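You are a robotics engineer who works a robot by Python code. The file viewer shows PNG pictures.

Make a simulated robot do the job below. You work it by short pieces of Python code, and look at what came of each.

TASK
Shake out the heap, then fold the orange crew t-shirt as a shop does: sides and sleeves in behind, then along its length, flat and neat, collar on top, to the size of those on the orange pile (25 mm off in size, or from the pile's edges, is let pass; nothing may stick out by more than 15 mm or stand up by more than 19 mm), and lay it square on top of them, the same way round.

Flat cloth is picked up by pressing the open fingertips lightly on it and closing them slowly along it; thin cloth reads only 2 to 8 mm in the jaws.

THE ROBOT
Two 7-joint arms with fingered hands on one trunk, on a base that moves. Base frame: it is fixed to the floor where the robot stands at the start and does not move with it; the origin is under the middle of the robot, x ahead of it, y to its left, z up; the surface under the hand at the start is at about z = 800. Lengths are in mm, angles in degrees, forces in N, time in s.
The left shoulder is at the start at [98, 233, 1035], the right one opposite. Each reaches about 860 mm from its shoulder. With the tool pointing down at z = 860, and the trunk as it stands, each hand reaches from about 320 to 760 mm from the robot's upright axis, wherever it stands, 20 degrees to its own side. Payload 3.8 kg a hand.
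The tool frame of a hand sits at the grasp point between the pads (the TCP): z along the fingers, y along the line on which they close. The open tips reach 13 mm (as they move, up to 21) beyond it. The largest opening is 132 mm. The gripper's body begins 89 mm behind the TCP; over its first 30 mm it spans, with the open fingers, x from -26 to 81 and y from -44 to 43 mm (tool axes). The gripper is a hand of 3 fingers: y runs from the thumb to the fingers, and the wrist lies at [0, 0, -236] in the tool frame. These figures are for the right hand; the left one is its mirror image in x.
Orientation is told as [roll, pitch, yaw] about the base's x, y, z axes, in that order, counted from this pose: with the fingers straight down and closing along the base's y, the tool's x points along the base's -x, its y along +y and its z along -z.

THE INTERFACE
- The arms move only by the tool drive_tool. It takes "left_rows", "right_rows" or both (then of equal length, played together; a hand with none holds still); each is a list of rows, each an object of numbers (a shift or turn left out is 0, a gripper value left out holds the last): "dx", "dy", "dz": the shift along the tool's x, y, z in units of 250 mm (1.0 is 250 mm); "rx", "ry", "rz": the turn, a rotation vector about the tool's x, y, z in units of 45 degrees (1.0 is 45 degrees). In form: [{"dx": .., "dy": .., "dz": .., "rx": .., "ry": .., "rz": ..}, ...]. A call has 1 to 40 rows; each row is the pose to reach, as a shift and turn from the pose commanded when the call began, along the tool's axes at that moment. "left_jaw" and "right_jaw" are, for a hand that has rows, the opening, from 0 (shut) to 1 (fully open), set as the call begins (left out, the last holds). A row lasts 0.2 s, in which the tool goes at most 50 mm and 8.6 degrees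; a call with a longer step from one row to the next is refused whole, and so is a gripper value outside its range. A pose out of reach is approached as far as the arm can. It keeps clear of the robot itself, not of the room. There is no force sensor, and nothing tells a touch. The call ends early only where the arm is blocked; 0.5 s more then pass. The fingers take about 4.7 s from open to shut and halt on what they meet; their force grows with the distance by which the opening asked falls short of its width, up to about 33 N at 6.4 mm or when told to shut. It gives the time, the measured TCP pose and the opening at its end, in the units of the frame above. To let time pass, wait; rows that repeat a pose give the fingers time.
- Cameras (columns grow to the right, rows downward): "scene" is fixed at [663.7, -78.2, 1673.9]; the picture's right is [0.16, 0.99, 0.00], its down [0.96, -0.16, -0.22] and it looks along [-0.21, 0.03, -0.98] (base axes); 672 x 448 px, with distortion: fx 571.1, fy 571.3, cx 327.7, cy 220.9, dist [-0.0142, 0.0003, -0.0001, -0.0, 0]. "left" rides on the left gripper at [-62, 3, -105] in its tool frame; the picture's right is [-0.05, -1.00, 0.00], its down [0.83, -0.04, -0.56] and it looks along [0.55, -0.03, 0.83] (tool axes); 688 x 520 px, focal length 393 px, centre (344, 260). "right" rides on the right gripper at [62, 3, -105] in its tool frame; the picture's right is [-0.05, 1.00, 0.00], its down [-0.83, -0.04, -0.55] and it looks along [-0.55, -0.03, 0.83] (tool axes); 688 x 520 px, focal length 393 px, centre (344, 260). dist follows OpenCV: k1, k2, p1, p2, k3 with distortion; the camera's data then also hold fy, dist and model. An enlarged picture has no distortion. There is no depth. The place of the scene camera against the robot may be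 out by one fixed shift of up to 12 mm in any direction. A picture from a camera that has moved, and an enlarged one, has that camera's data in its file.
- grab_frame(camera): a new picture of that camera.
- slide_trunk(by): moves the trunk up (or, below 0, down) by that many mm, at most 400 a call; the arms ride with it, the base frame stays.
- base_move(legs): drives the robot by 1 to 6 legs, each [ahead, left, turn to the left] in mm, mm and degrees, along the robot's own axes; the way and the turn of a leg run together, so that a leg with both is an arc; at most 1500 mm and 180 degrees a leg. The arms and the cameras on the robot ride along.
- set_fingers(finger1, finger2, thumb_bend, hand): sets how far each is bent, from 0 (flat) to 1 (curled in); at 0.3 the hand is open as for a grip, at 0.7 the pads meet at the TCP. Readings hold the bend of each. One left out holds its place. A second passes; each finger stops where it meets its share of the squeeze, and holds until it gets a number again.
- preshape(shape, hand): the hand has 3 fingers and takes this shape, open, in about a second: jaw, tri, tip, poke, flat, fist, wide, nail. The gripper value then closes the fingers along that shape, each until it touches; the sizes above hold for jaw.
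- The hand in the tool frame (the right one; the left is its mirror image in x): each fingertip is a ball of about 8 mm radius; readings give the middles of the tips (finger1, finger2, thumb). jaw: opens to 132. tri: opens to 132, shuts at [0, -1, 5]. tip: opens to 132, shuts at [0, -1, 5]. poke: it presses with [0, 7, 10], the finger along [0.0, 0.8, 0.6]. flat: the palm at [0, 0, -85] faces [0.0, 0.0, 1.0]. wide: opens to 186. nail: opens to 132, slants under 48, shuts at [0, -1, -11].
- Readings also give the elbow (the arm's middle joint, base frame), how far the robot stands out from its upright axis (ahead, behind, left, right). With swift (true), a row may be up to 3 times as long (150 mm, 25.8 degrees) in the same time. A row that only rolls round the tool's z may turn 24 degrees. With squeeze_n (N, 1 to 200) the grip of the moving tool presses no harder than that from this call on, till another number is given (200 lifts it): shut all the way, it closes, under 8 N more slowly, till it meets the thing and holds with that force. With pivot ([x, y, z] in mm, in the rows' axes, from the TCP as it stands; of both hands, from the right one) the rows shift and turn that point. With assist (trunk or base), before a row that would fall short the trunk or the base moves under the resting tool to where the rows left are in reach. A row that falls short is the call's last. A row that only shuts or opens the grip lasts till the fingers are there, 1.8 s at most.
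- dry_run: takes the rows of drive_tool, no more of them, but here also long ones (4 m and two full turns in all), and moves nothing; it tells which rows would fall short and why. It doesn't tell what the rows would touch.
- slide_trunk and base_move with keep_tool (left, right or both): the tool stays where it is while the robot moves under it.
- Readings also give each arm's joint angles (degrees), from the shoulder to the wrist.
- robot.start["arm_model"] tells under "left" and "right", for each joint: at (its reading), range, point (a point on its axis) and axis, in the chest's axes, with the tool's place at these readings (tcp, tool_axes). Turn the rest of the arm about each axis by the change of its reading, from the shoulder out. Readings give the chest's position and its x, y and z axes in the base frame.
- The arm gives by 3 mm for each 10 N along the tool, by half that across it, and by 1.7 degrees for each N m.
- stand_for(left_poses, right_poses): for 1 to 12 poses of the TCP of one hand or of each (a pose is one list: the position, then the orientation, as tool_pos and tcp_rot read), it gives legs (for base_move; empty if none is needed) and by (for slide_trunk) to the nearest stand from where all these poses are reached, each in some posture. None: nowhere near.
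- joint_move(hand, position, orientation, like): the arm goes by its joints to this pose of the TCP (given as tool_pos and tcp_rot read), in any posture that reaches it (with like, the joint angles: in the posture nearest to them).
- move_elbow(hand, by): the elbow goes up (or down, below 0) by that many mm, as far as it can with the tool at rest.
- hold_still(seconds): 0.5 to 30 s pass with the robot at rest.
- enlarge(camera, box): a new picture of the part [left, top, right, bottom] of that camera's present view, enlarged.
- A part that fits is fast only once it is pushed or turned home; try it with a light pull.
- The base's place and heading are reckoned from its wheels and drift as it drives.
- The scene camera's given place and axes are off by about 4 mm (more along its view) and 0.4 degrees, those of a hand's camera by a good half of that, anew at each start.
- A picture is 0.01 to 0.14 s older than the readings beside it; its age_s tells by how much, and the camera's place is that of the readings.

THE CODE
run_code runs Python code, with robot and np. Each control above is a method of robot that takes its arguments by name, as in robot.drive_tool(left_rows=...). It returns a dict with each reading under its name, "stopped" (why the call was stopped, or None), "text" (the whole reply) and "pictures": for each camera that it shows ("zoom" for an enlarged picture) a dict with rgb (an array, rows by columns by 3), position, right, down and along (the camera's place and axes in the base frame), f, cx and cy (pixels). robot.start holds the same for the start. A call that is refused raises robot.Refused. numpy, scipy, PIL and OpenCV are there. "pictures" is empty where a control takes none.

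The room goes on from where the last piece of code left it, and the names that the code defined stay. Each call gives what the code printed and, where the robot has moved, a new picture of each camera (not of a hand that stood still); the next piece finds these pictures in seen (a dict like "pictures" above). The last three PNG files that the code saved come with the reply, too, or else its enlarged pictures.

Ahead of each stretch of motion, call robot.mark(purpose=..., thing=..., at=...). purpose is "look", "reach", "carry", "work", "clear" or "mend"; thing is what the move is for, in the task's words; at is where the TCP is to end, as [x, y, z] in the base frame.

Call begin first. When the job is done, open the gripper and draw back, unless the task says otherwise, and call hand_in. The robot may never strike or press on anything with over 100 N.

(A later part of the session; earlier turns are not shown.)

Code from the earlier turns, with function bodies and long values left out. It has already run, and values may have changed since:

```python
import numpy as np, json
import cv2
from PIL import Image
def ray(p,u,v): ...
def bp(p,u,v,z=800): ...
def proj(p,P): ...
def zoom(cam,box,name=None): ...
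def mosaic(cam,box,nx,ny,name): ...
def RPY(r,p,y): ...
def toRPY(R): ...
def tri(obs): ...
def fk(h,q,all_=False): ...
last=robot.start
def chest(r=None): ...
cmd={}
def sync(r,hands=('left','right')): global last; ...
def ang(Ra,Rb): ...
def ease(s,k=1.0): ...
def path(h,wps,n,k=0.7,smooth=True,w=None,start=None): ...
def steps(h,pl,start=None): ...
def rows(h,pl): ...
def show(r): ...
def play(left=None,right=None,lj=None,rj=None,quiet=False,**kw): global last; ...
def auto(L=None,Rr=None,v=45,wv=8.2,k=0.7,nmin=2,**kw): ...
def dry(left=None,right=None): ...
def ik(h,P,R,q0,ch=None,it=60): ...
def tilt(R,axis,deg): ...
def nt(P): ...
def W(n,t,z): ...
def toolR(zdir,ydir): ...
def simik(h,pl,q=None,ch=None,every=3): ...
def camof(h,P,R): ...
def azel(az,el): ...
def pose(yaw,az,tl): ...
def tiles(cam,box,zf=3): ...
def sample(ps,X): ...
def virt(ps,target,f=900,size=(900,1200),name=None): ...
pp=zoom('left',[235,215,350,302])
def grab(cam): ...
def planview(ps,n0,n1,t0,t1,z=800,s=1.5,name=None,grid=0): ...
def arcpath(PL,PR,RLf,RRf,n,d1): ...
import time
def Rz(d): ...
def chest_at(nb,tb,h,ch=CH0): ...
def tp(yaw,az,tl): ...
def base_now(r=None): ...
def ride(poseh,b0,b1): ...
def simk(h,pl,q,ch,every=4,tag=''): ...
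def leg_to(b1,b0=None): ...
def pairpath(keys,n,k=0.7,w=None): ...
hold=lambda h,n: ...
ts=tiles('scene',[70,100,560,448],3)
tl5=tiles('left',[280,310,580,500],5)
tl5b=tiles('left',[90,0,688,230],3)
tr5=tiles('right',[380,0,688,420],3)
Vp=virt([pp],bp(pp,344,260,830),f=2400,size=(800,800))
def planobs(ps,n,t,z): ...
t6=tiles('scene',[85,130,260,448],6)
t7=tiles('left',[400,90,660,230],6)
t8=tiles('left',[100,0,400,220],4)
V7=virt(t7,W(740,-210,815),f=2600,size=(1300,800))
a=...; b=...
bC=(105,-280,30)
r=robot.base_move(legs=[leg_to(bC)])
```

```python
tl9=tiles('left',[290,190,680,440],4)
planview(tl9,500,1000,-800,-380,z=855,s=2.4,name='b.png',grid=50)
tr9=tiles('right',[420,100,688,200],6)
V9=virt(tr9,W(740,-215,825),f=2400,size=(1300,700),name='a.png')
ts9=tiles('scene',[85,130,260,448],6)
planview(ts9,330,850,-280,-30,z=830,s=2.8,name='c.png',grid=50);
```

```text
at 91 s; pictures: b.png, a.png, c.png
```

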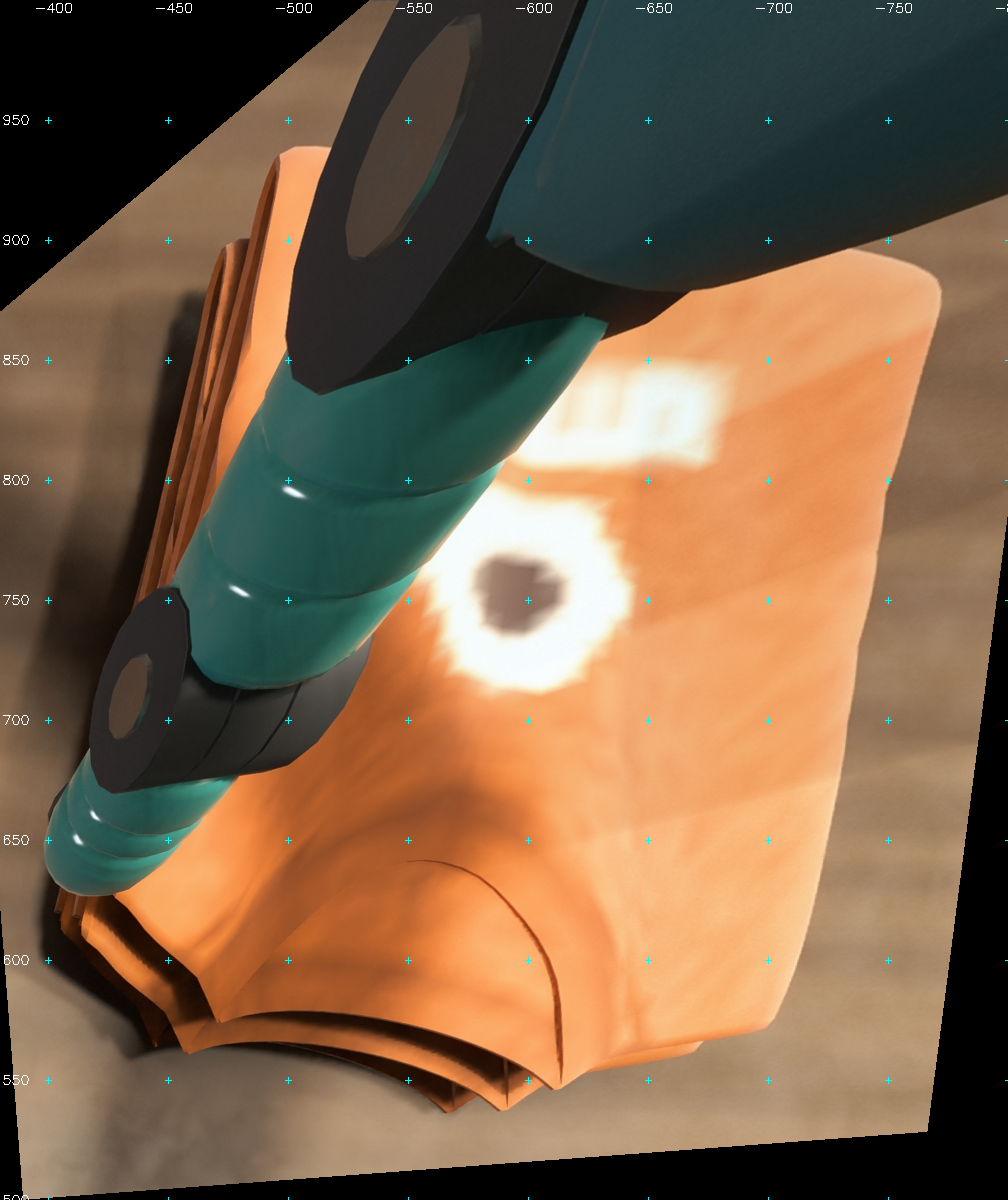

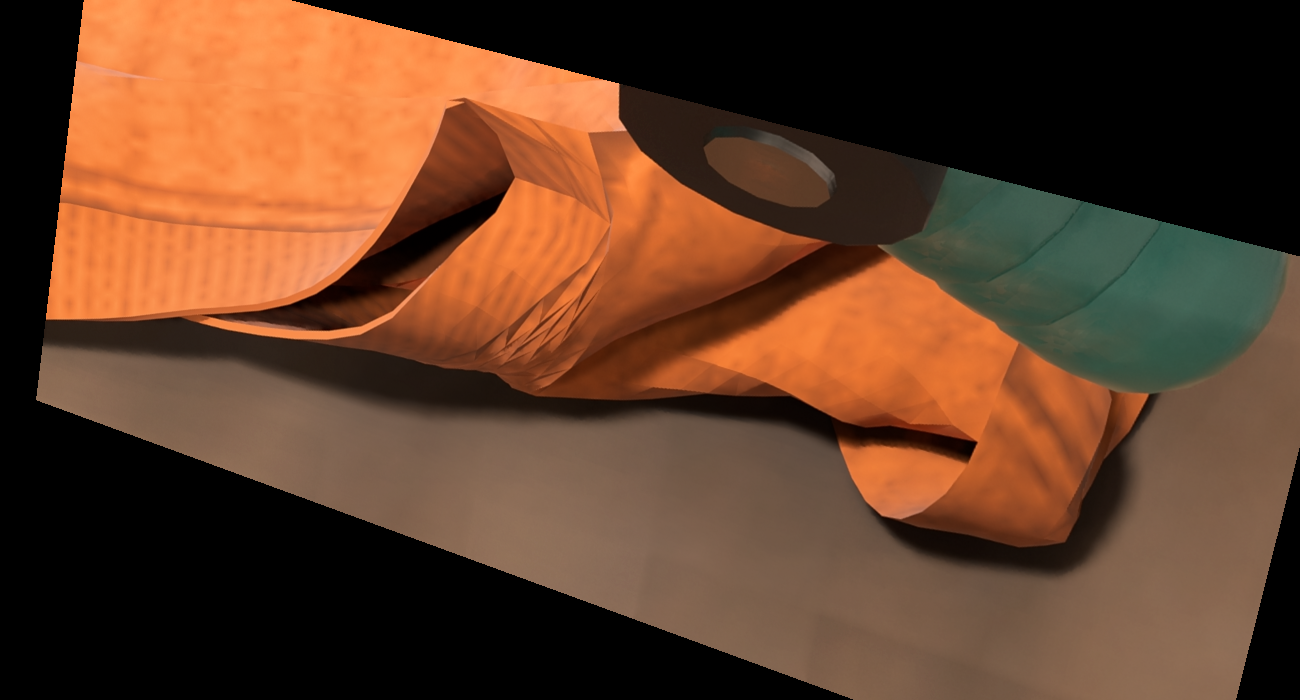

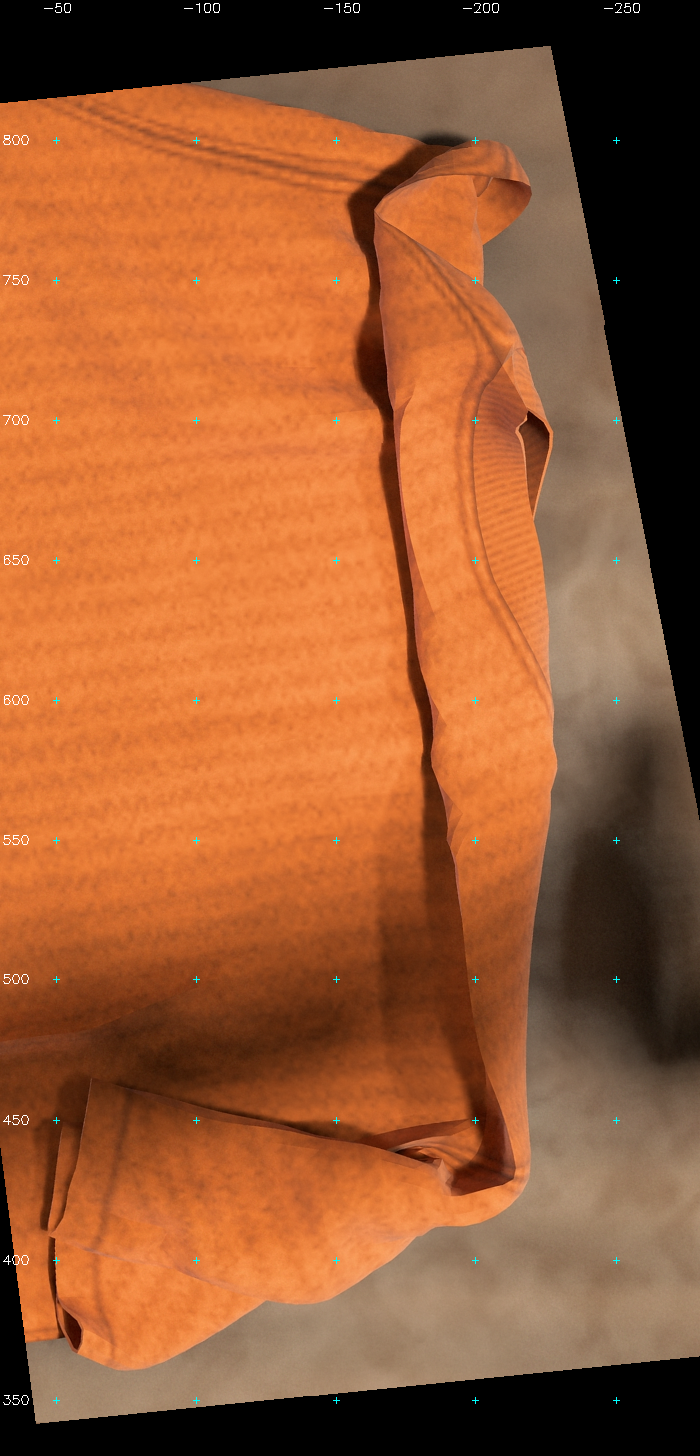

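```python
for nm,a,b in[('top L tip',(572,-457),(574,-471)),('top R tip',(544,-597),(546,-611)),('mid L',(559,-432),(561,-458)),('mid R',(535,-564),(537,-590)),('bot R',(534,-532),(536,-567)),('R shoulder',(572,-696),(573,-701)),('logo',(748,-589),(752,-596)),('L shoulder',(627,-418),(628,-427))]:
    X,e=tri([planobs(tl5,*a,860),planobs(tl9,*b,855)]);print(nm,nt(X),np.round(e,1))
for nm,a,b in[('rib notch',(697,-215),(455,101)),('rim right',(782,-220),(940,505)),('rim top',(787,-203),(1005,370))]:
    X,e=tri([planobs(ts9,*a,830),(V9,*b)]);print(nm,nt(X),np.round(e,1))
X,e=tri([(V7,746,397),(V9,455,101)]);print('notch hands',nt(X),e)
X,e=tri([(V7,490,113),(V9,1005,370)]);print('rim hands',nt(X),e)
V8=virt(t8,W(450,-170,815),f=1500,size=(1200,800))
X,e=tri([(V8,632,219),planobs(ts9,430,-213,830)]);print('B apex',nt(X),e)
X,e=tri([(V8,670,298),planobs(ts9,423,-192,830)]);print('B corner',nt(X),e)
print(nt(tl5[0]['position']),nt(tl9[0]['position']),nt(V9['position']))
```

```text
top L tip [ 577.5 -479.3  844.9] [0. 0.]
top R tip [ 547.1 -618.3  849.5] [0.3 0.3]
mid L [ 570.5 -482.5  823.6] [0.1 0.1]
mid R [ 542.4 -623.4  828.5] [0.4 0.4]
bot R [ 545.3 -619.7  810.3] [0.4 0.4]
R shoulder [ 570.1 -685.4  864.4] [0.4 0.4]
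logo [ 749.6 -592.6  857.9] [0.4 0.4]
L shoulder [ 631.5 -430.4  850.3] [0.9 0.9]
rib notch [ 700.8 -203.3  856.3] [5.2 5.2]
rim right [ 785.8 -223.7  819.1] [2.3 2.3]
rim top [ 789.5 -203.4  827.8] [2.2 2.2]
notch hands [ 703.3 -202.5  853.8] [2.8111437429812045, 2.8111437429810118]
rim hands [ 792.5 -208.8  839.1] [0.9793378428871107, 0.9793378428870118]
B apex [ 430.7 -212.3  821.6] [4.398490677543448, 4.398490677543475]
B corner [ 432.2 -179.3  853.2] [4.962109374428506, 4.962109374428426]
[ 475.5  -61.4 1127.4] [ 477.4 -245.3 1127.5] [ 798.4 -387.8 1137.6]
at 91 s; pictures: none, as the robot has not moved
```

```python
GA=W(793,-201,828);RA=tp(90,0,0);GBs=W(428,-211,824);RBs=tp(132,0,0)
pl,pr=auto([(GBs+[0,0,55],RBs)],[(GA+[0,0,55],RA)],v=35,wv=7)
d=dry(pl+[(GBs,RBs)],pr+[(GA,RA)])
def tipmarks(h,p,P,R,w,name=None):
    im=p['rgb'].copy()
    for x,y in((12,1),(-12,1),(0,-1)):
        u=proj(p,P+R@np.array([x,y*(w/2+8),5.5]));rad=p['f']*8/np.dot(P-p['position'],p['along'])
        cv2.circle(im,tuple(int(a) for a in u),int(rad),(0,255,0),1)
    cv2.drawMarker(im,tuple(int(a) for a in proj(p,P+R@np.array([0,0,5.5]))),(0,0,255),cv2.MARKER_CROSS,14,1)
    if name:Image.fromarray(im).save(name)
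    return im
if 'every row' in d['text']:
    r=play(pl,pr,lj=30,rj=30)
    a=tipmarks('right',zoom('right',[225,40,475,230]),GA,RA,30);b=tipmarks('left',zoom('left',[213,40,463,230]),GBs,RBs,30)
    Image.fromarray(np.hstack([b,a])).save('a.png')
```

```text
every row is in reach
left fingertips at the last pose, as now bent (base frame): [[321.0, -321.0, 819.0], [332.0, -342.0, 819.0], [391.0, -299.0, 820.0]]
right fingertips at the last pose, as now bent (base frame): [[676.0, -403.0, 822.0], [682.0, -380.0, 823.0], [749.0, -410.0, 824.0]]
t 93.4 stopped None
  left [358.0, -316.0, 879.0] [0.2, 0.1, 116.9] w 29.0 q [130.4, 24.2, -68.6, 110.4, 101.7, -93.5, -52.8]
  right [712.7, -401.2, 882.9] [0.2, -0.1, 74.8] w 29.0 q [110.8, 63.0, -57.7, 70.5, -91.9, 104.0, 63.5]
at 93 s; pictures: scene, right, left, a.png
```

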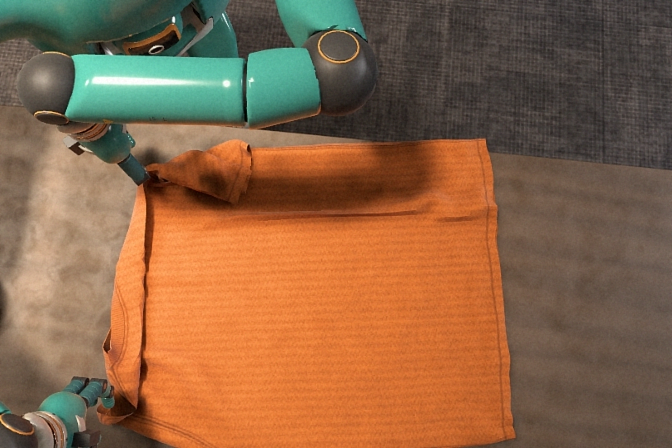

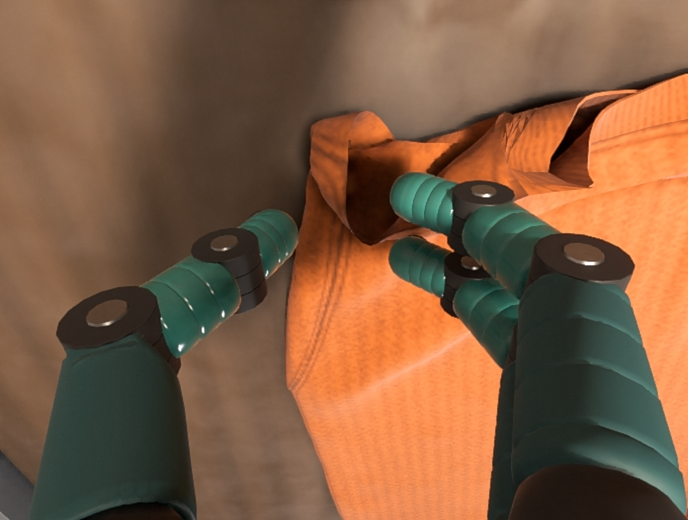

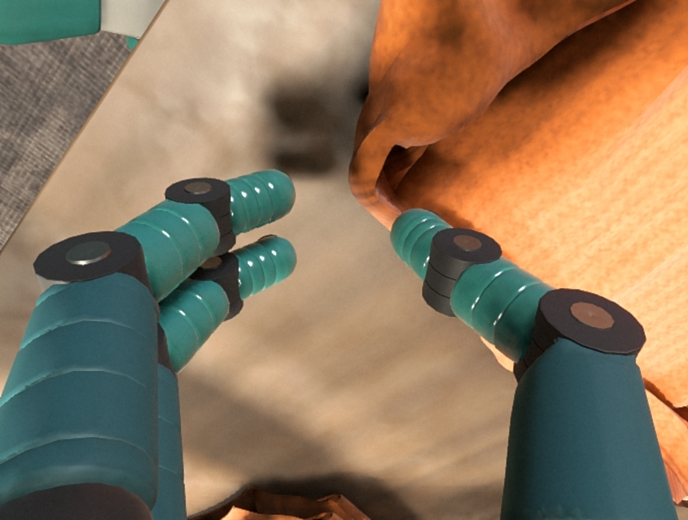

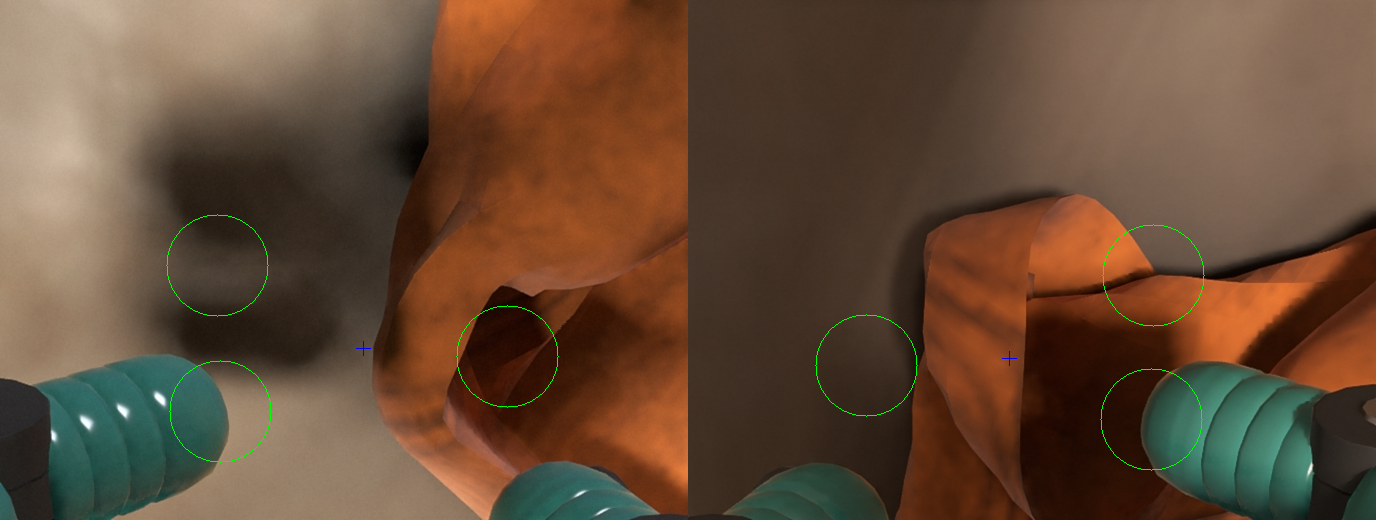

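```python
GA=W(796,-201,826);GBs=W(433,-206,824)
pl,pr=auto([(GBs,RBs)],[(GA,RA)],v=20,nmin=4)
r=play(pl,pr,quiet=True)
r=play(hold('left',6),hold('right',6),lj=0,rj=0);print(r['left_fingertips'],r['right_fingertips'])
```

```text
t 96.8 stopped None
  left [364.2, -312.8, 823.8] [0.2, 0.1, 116.8] w 0.0 q [125.0, 23.5, -73.5, 111.5, 94.9, -90.2, -53.3]
  right [715.4, -401.9, 826.1] [0.2, -0.2, 74.8] w 0.0 q [105.1, 62.5, -58.6, 71.9, -93.7, 98.1, 63.4]
[[-11.4, 5.0, 6.3], [11.6, 5.2, 6.0], [0.1, -9.4, 4.9]] [[12.0, 5.2, 6.3], [-12.1, 4.9, 5.3], [0.3, -5.7, 4.4]]
at 97 s; pictures: scene, right, left
```

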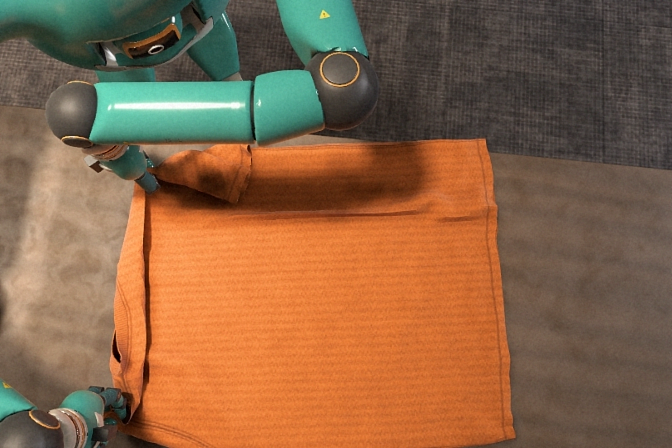

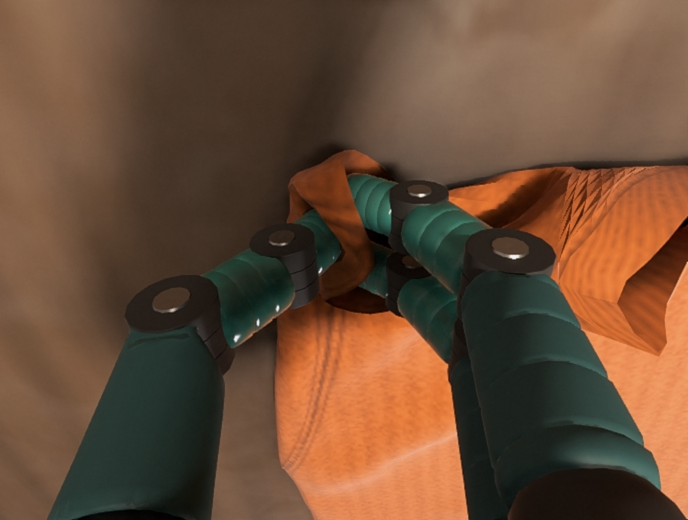

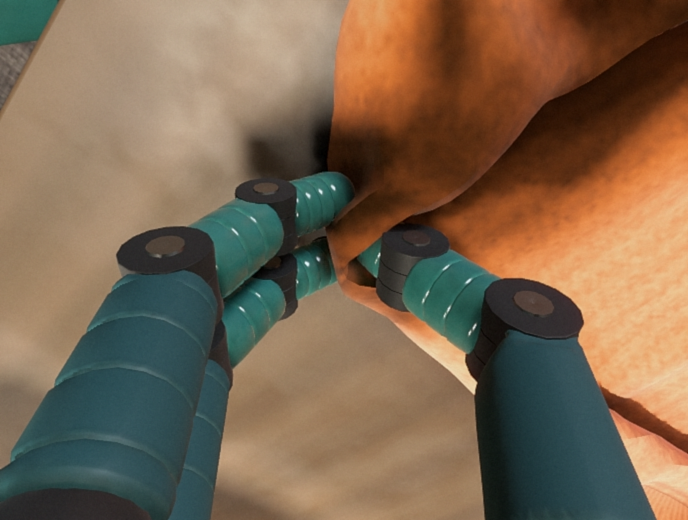

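```python
keys=[(W(450,-200,900),tp(150,0,0),W(835,-200,900),tp(125,0,5)),(W(520,-110,1030),tp(175,0,0),W(920,-125,1030),tp(178,10,25))]
pl,pr=pairpath(keys,16,k=0.6,w=[1,1.5])
print(steps('left',pl),steps('right',pr));d=dry(pl,pr)
if 'every row' in d['text']:
    robot.mark(purpose='work',thing='orange crew t-shirt: lift the shoulders to free collar and sleeves',at=pr[-1][0].tolist())
    r=play(pl,pr);time.sleep(1.5)
```

```text
(np.float64(22.237628701229596), np.float64(3.5004882812499942)) (np.float64(21.925621185814407), np.float64(7.58905999010292))
every row is in reach
left fingertips at the last pose, as now bent (base frame): [[461.0, -243.0, 1024.0], [483.0, -251.0, 1024.0], [477.0, -234.0, 1025.0]]
right fingertips at the last pose, as now bent (base frame): [[867.0, -369.0, 1029.0], [846.0, -361.0, 1020.0], [859.0, -355.0, 1026.0]]
t 101.0 stopped None
  left [474.2, -242.9, 1030.3] [-0.2, 0.0, 159.8] w 0.0 q [143.8, 34.2, -68.1, 82.2, 113.2, -105.3, -40.6]
  right [854.9, -361.1, 1029.6] [-5.6, 24.5, 161.8] w 0.0 q [135.6, 40.0, -68.1, 19.8, -108.5, 89.2, -49.8]
at 101 s; pictures: scene, right, left
```

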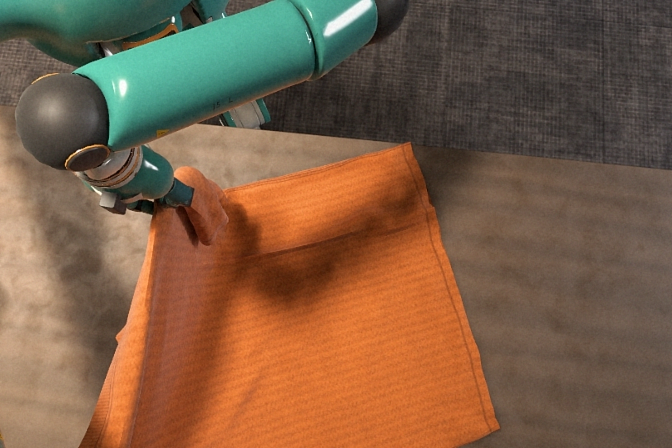

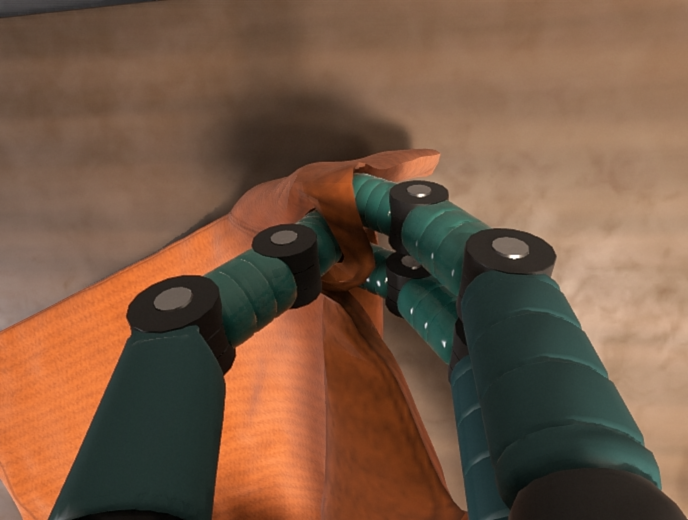

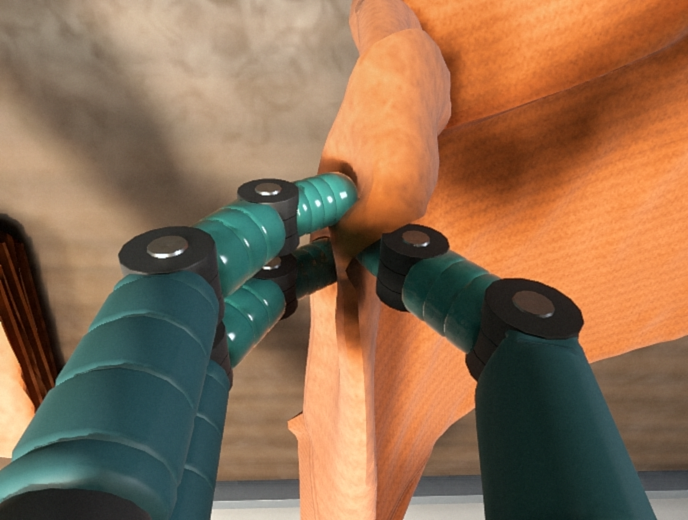

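```python
show(last)
mosaic('scene',[60,130,330,448],1,2,'a.png')
pa=zoom('right',[180,110,480,340],'b.png')
pb=zoom('left',[200,0,560,520],'c.png')
Rg=grab('right')
for uv in[(440,155),(240,195),(225,215)]:
    print(uv,[nt(bp(Rg,*uv,z=z)).round() for z in(950,900,850,805)])
print(nt(Rg['position']))
Sg=grab('scene')
for uv in[(410,143),(499,428),(228,190)]:print(uv,nt(bp(Sg,*uv)))
```

```text
t 101.0 stopped None
  left [474.2, -242.9, 1030.3] [-0.2, 0.0, 159.8] w 0.0 q [143.8, 34.2, -68.1, 82.2, 113.2, -105.3, -40.6]
  right [854.9, -361.1, 1029.6] [-5.6, 24.5, 161.8] w 0.0 q [135.6, 40.0, -68.1, 19.8, -108.5, 89.2, -49.8]
(440, 155) [array([ 949., -166.,  950.]), array([ 954., -173.,  900.]), array([ 958., -179.,  850.]), array([ 962., -185.,  805.])]
(240, 195) [array([936., -64., 950.]), array([938., -45., 900.]), array([939., -26., 850.]), array([940.,  -8., 805.])]
(225, 215) [array([926., -55., 950.]), array([925., -33., 900.]), array([924., -12., 850.]), array([923.,   8., 805.])]
[ 931.5 -140.3 1150.3]
(410, 143) [327.9 196.6 800. ]
(499, 428) [751.2 356.9 800. ]
(228, 190) [435.8 -85.  800. ]
at 102 s; pictures: a.png, b.png, c.png
```

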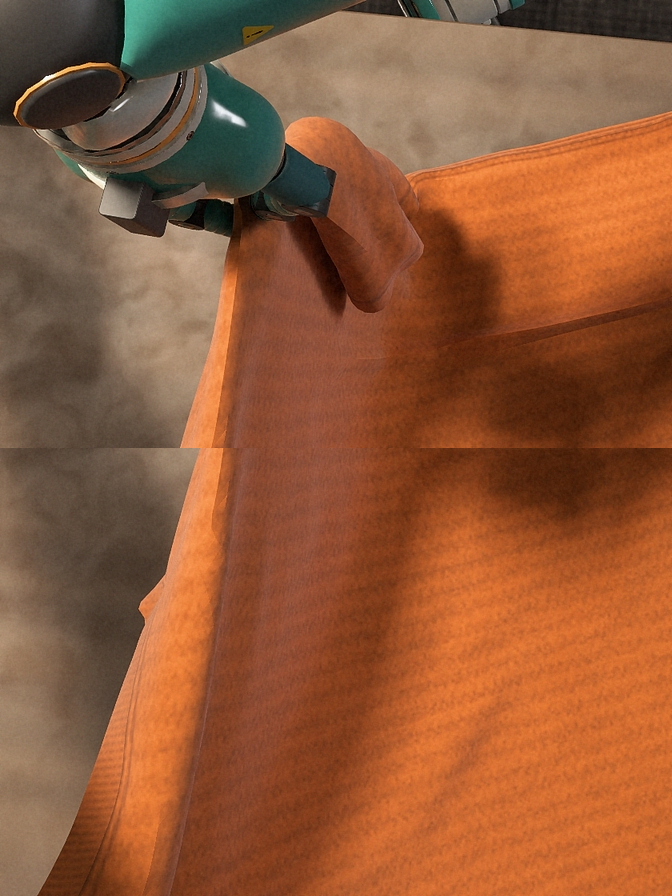

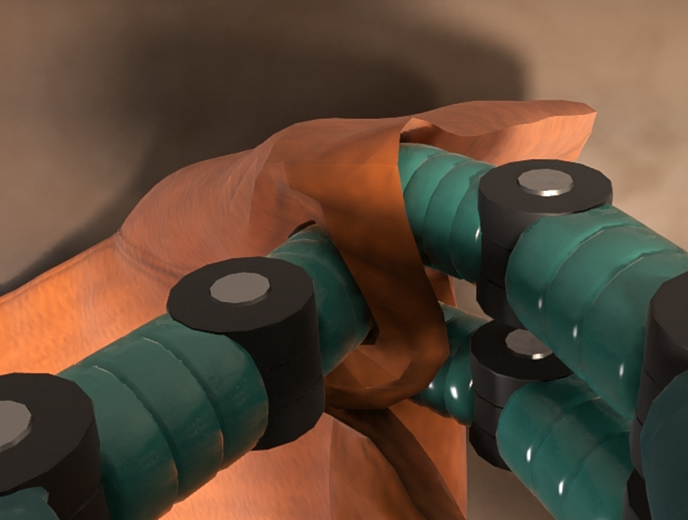

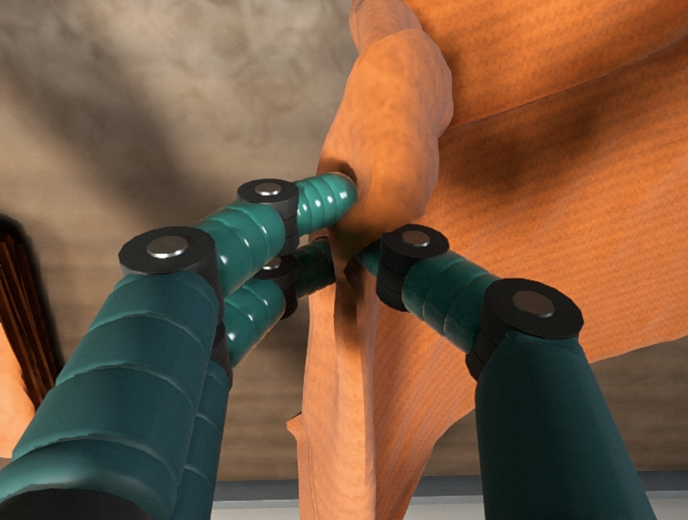

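```python
keys=[(W(412,-262,885),tp(175,90,10),W(810,-222,885),tp(180,60,18))]
pl,pr=pairpath(keys,10,k=0.5)
print(steps('left',pl),steps('right',pr));d=dry(pl,pr)
if 'every row' in d['text']:
    robot.mark(purpose='carry',thing='orange crew t-shirt: lay the shoulders flat',at=W(796,-290,818).tolist())
    r=play(pl,pr)
```

```text
(np.float64(29.308223921130832), np.float64(1.239999999999999)) (np.float64(25.586039336526078), np.float64(2.3510904203598004))
every row is in reach
left fingertips at the last pose, as now bent (base frame): [[317.0, -359.0, 879.0], [340.0, -368.0, 878.0], [333.0, -352.0, 882.0]]
right fingertips at the last pose, as now bent (base frame): [[736.0, -432.0, 880.0], [713.0, -425.0, 877.0], [726.0, -420.0, 882.0]]
t 104.7 stopped None
  left [329.5, -360.7, 884.5] [-9.9, -0.9, 159.8] w 0.0 q [145.4, 12.5, -76.8, 101.5, 109.6, -91.8, -6.3]
  right [724.2, -425.8, 885.4] [-15.7, 9.4, 163.8] w 0.0 q [103.5, 78.8, -56.1, 87.5, -88.1, 82.7, -25.5]
at 105 s; pictures: scene, right, left
```

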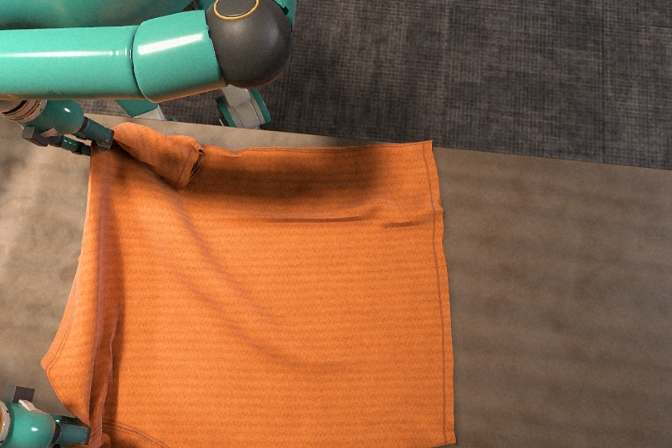

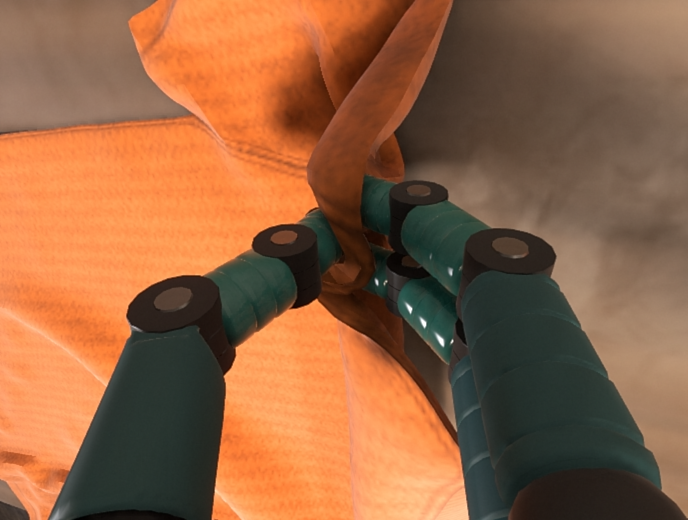

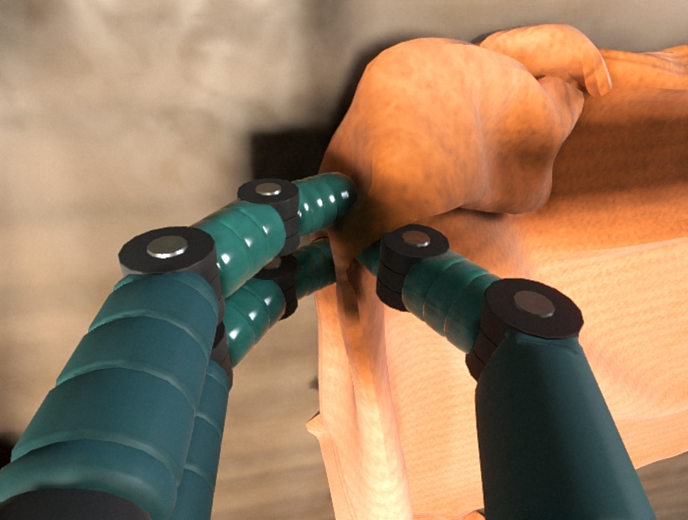

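```python
ts=tiles('scene',[20,100,480,448],3)
pv=planview(ts,290,870,-420,320,z=803,s=1.8,name='a.png',grid=50)
pb=zoom('left',[250,270,450,520],'b.png')
```

```text
at 105 s; pictures: a.png, b.png
```

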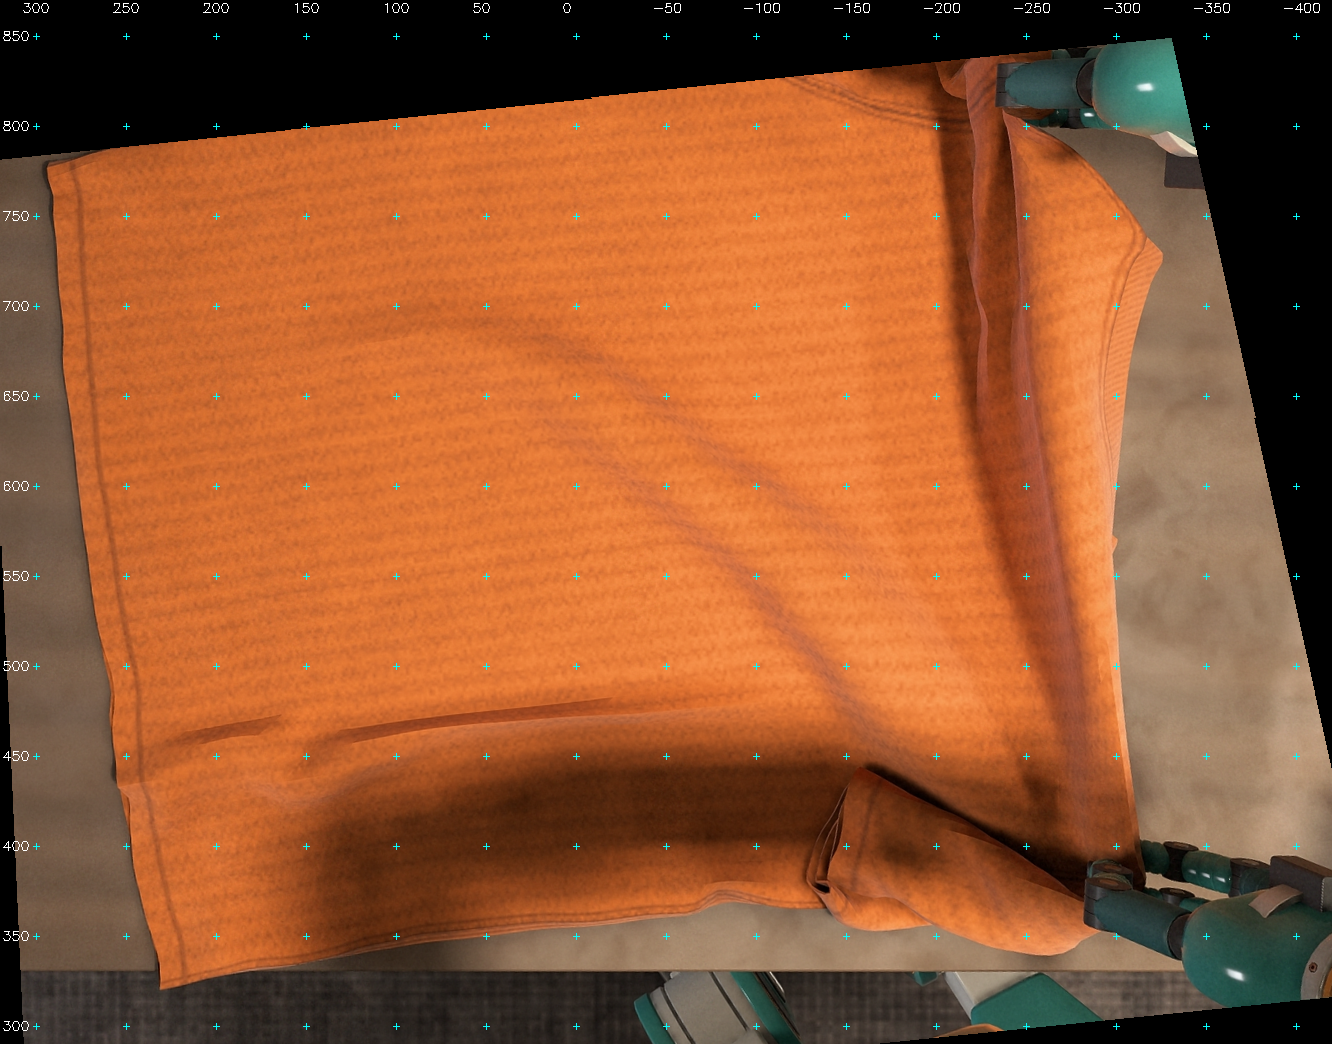

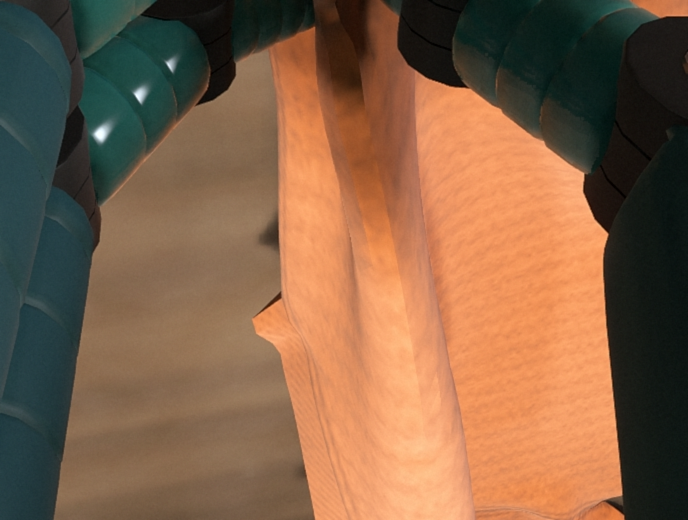

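```python
keys=[(W(408,-270,842),tp(175,90,25),W(826,-268,845),tp(180,70,25))]
pl,pr=pairpath(keys,5,k=0.5)
d=dry(pl,pr)
if 'every row' in d['text']:
    r=play(pl,pr)
    ts=tiles('scene',[0,100,230,448],3)
    pv=planview(ts,290,870,-420,-80,z=803,s=2,name='a.png',grid=50)
    pb=zoom('left',[220,270,450,520],'b.png')
```

```text
every row is in reach
left fingertips at the last pose, as now bent (base frame): [[312.0, -365.0, 836.0], [334.0, -373.0, 834.0], [327.0, -358.0, 841.0]]
right fingertips at the last pose, as now bent (base frame): [[739.0, -480.0, 839.0], [717.0, -473.0, 837.0], [730.0, -468.0, 843.0]]
t 106.6 stopped None
  left [324.8, -368.1, 841.6] [-24.8, -2.1, 160.4] w 0.0 q [148.0, -0.9, -84.0, 91.8, 108.9, -98.1, -5.0]
  right [726.2, -474.4, 845.5] [-23.6, 8.6, 163.1] w 0.0 q [90.6, 87.4, -52.5, 89.1, -80.1, 68.9, -35.3]
at 107 s; pictures: scene, right, left, a.png, b.png
```

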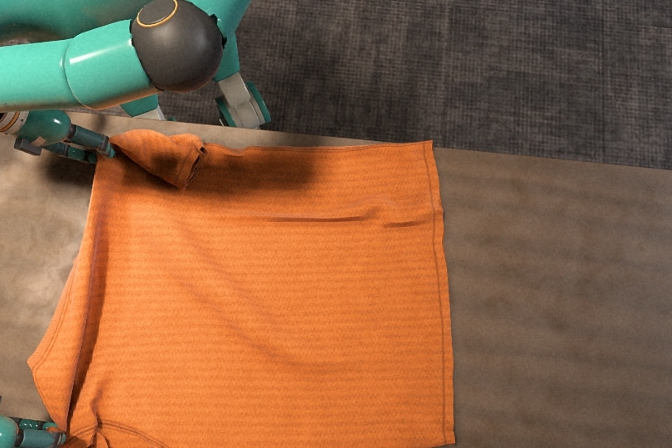

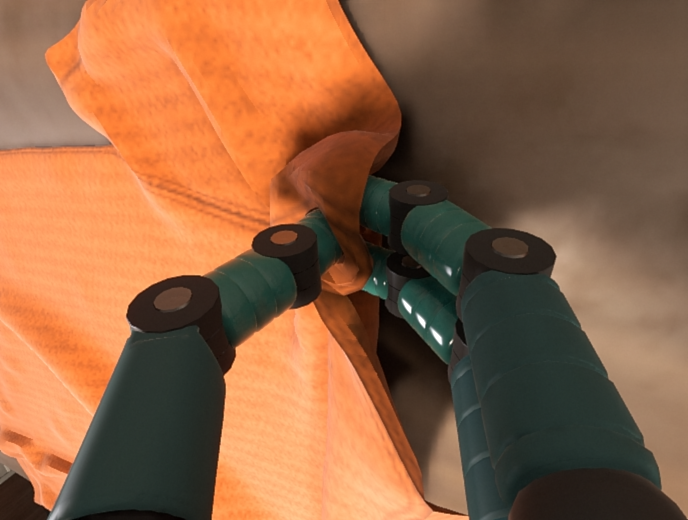

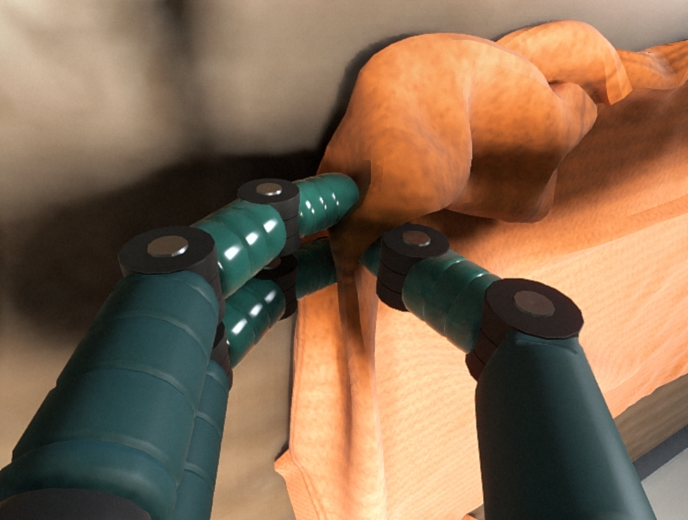

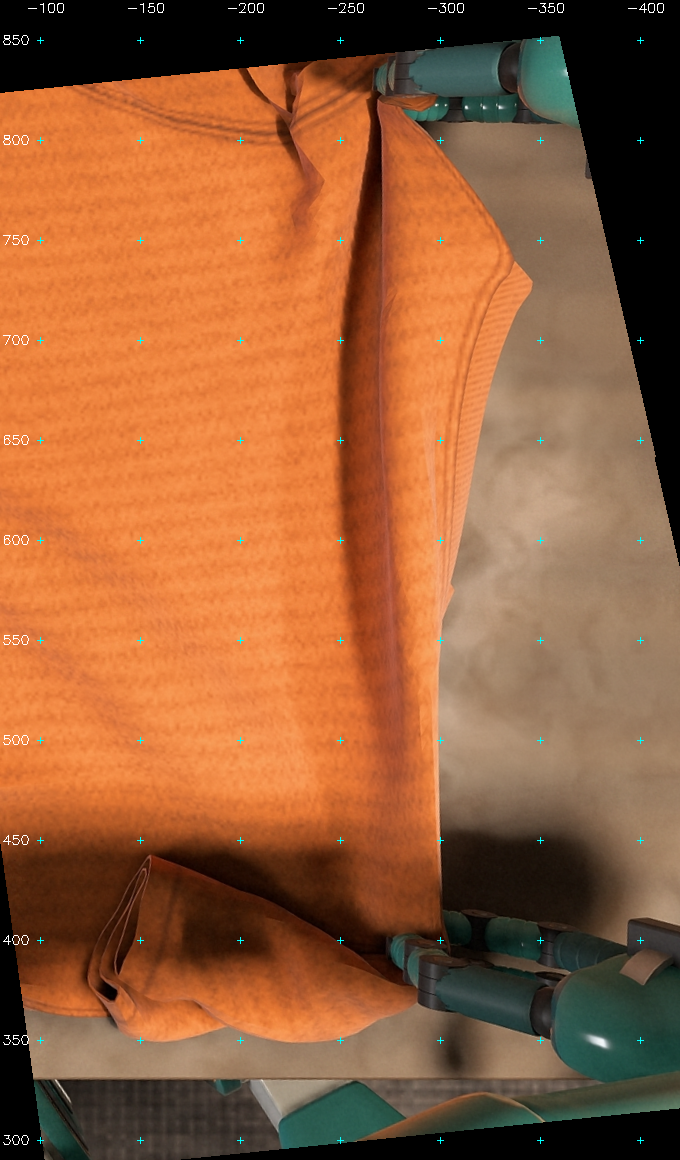

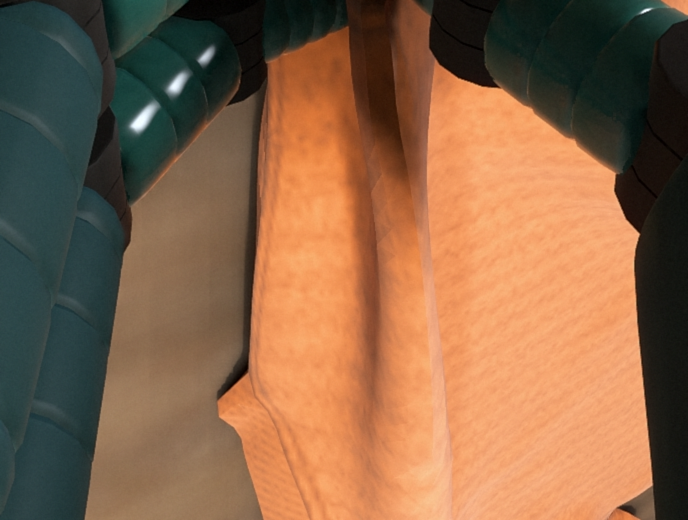

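```python
RL_,RR_=cmd['left'][1],cmd['right'][1]
pl=path('left',[(W(408,-243,838),RL_),(W(408,-240,818),RL_)],6,k=0.3)
pr=path('right',[(W(826,-272,822),RR_)],6,k=0.3)
robot.mark(purpose='work',thing='orange crew t-shirt: lay the shoulders flat',at=W(404,-325,818).tolist())
r=play(pl,pr)
ts=tiles('scene',[0,100,230,448],3)
pv=planview(ts,290,870,-420,-80,z=803,s=2,name='a.png',grid=50)
```

```text
t 108.2 stopped None
  left [332.6, -340.1, 819.1] [-24.8, -2.0, 160.3] w 0.0 q [145.5, 2.8, -87.5, 97.6, 106.6, -95.1, -4.1]
  right [724.9, -478.3, 822.8] [-23.7, 8.4, 163.1] w 0.0 q [87.8, 87.4, -52.9, 89.4, -80.3, 65.9, -36.2]
at 108 s; pictures: scene, right, left, a.png
```

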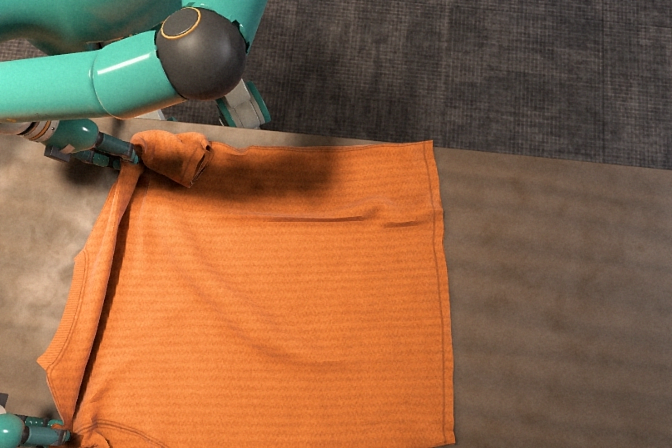

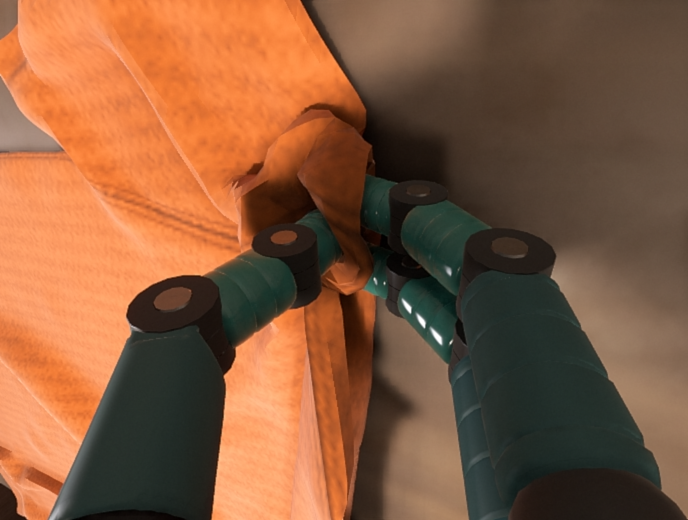

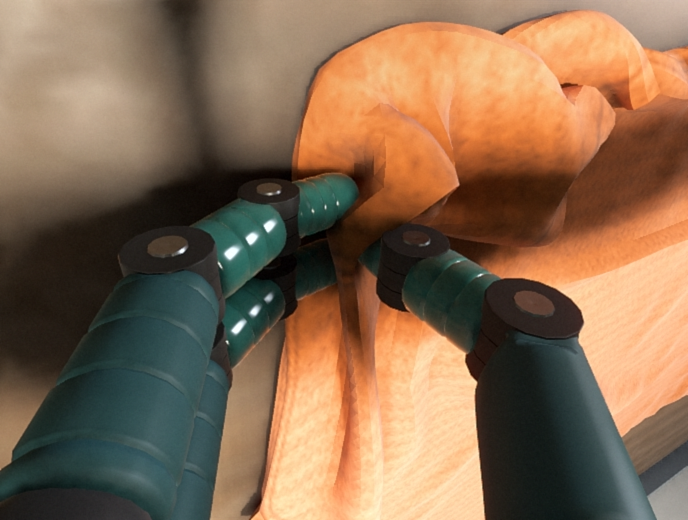

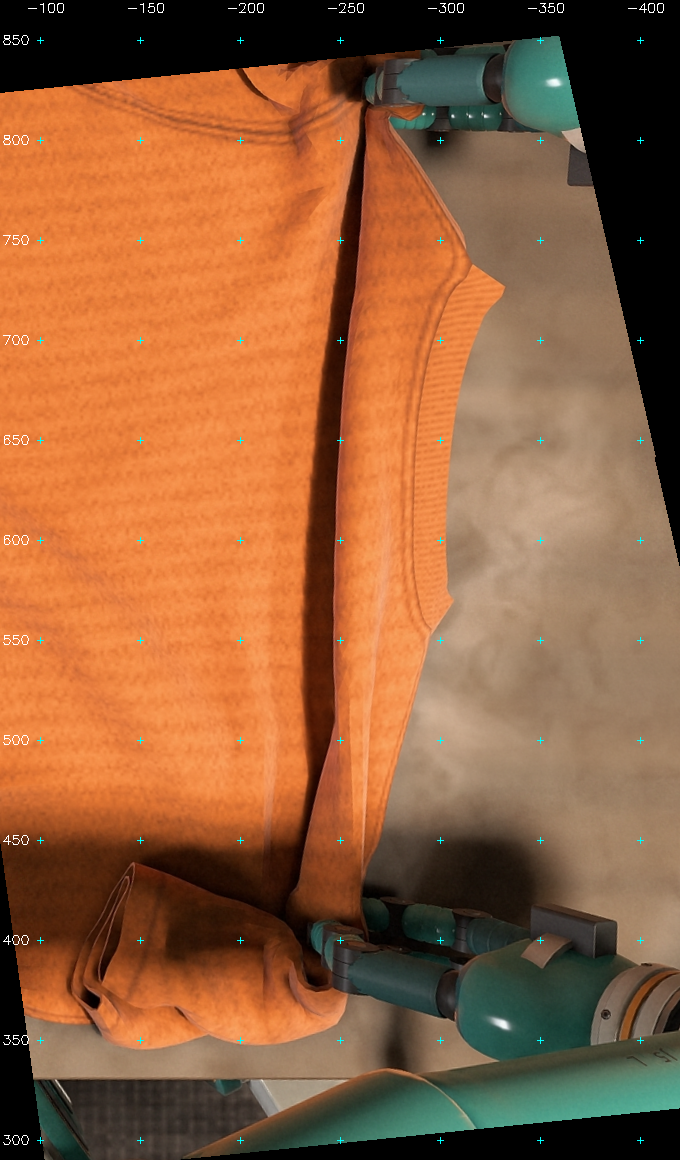

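```python
pl=path('left',[(W(408,-330,819),RL_)],7,k=0.4)
pr=path('right',[(W(824,-312,820),RR_)],7,k=0.4)
d=dry(pl,pr)
if 'every row' in d['text']:
    r=play(pl,pr)
    ts=tiles('scene',[0,100,480,448],3)
    pv=planview(ts,290,870,-420,320,z=803,s=1.8,name='a.png',grid=50)
```

```text
left hand would fall short: row 5, 6, 7 (row 5: the arm would meet the other arm; short by 18.0 mm and 0.0 degrees; the last pose is in reach with the trunk moved by 100.0 mm; with assist the robot looks for a place from which the rows are in reach)
left fingertips at the last pose, as now bent (base frame): [[296.0, -422.0, 814.0], [318.0, -431.0, 812.0], [312.0, -415.0, 818.0]]
right fingertips at the last pose, as now bent (base frame): [[726.0, -522.0, 814.0], [703.0, -515.0, 812.0], [716.0, -510.0, 818.0]]
at 108 s; pictures: scene
```

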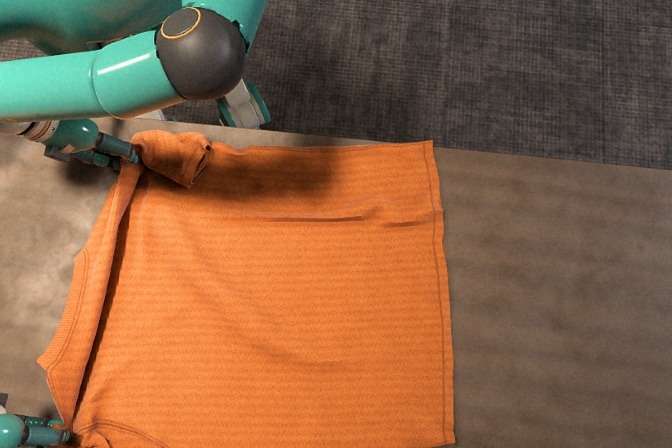

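```python
pl=path('left',[(W(408,-330,819),tp(175,90,0))],7,k=0.4)
pr=path('right',[(W(824,-312,820),tp(180,70,15))],7,k=0.4)
d=dry(pl,pr)
if 'every row' in d['text']:
    r=play(pl,pr)
    ts=tiles('scene',[0,100,480,448],3)
    pv=planview(ts,290,870,-420,320,z=803,s=1.8,name='a.png',grid=50)
```

```text
every row is in reach
left fingertips at the last pose, as now bent (base frame): [[296.0, -424.0, 814.0], [318.0, -434.0, 814.0], [311.0, -417.0, 814.0]]
right fingertips at the last pose, as now bent (base frame): [[725.0, -523.0, 814.0], [703.0, -516.0, 813.0], [716.0, -510.0, 816.0]]
t 110.2 stopped None
  left [309.6, -425.3, 819.6] [-0.3, -0.1, 160.1] w 0.0 q [139.4, 4.6, -80.2, 98.9, 101.7, -80.0, -2.5]
  right [713.6, -516.2, 820.7] [-14.4, 5.2, 164.4] w 0.0 q [90.8, 87.1, -54.9, 85.9, -81.8, 76.6, -38.0]
at 111 s; pictures: scene, right, left, a.png
```

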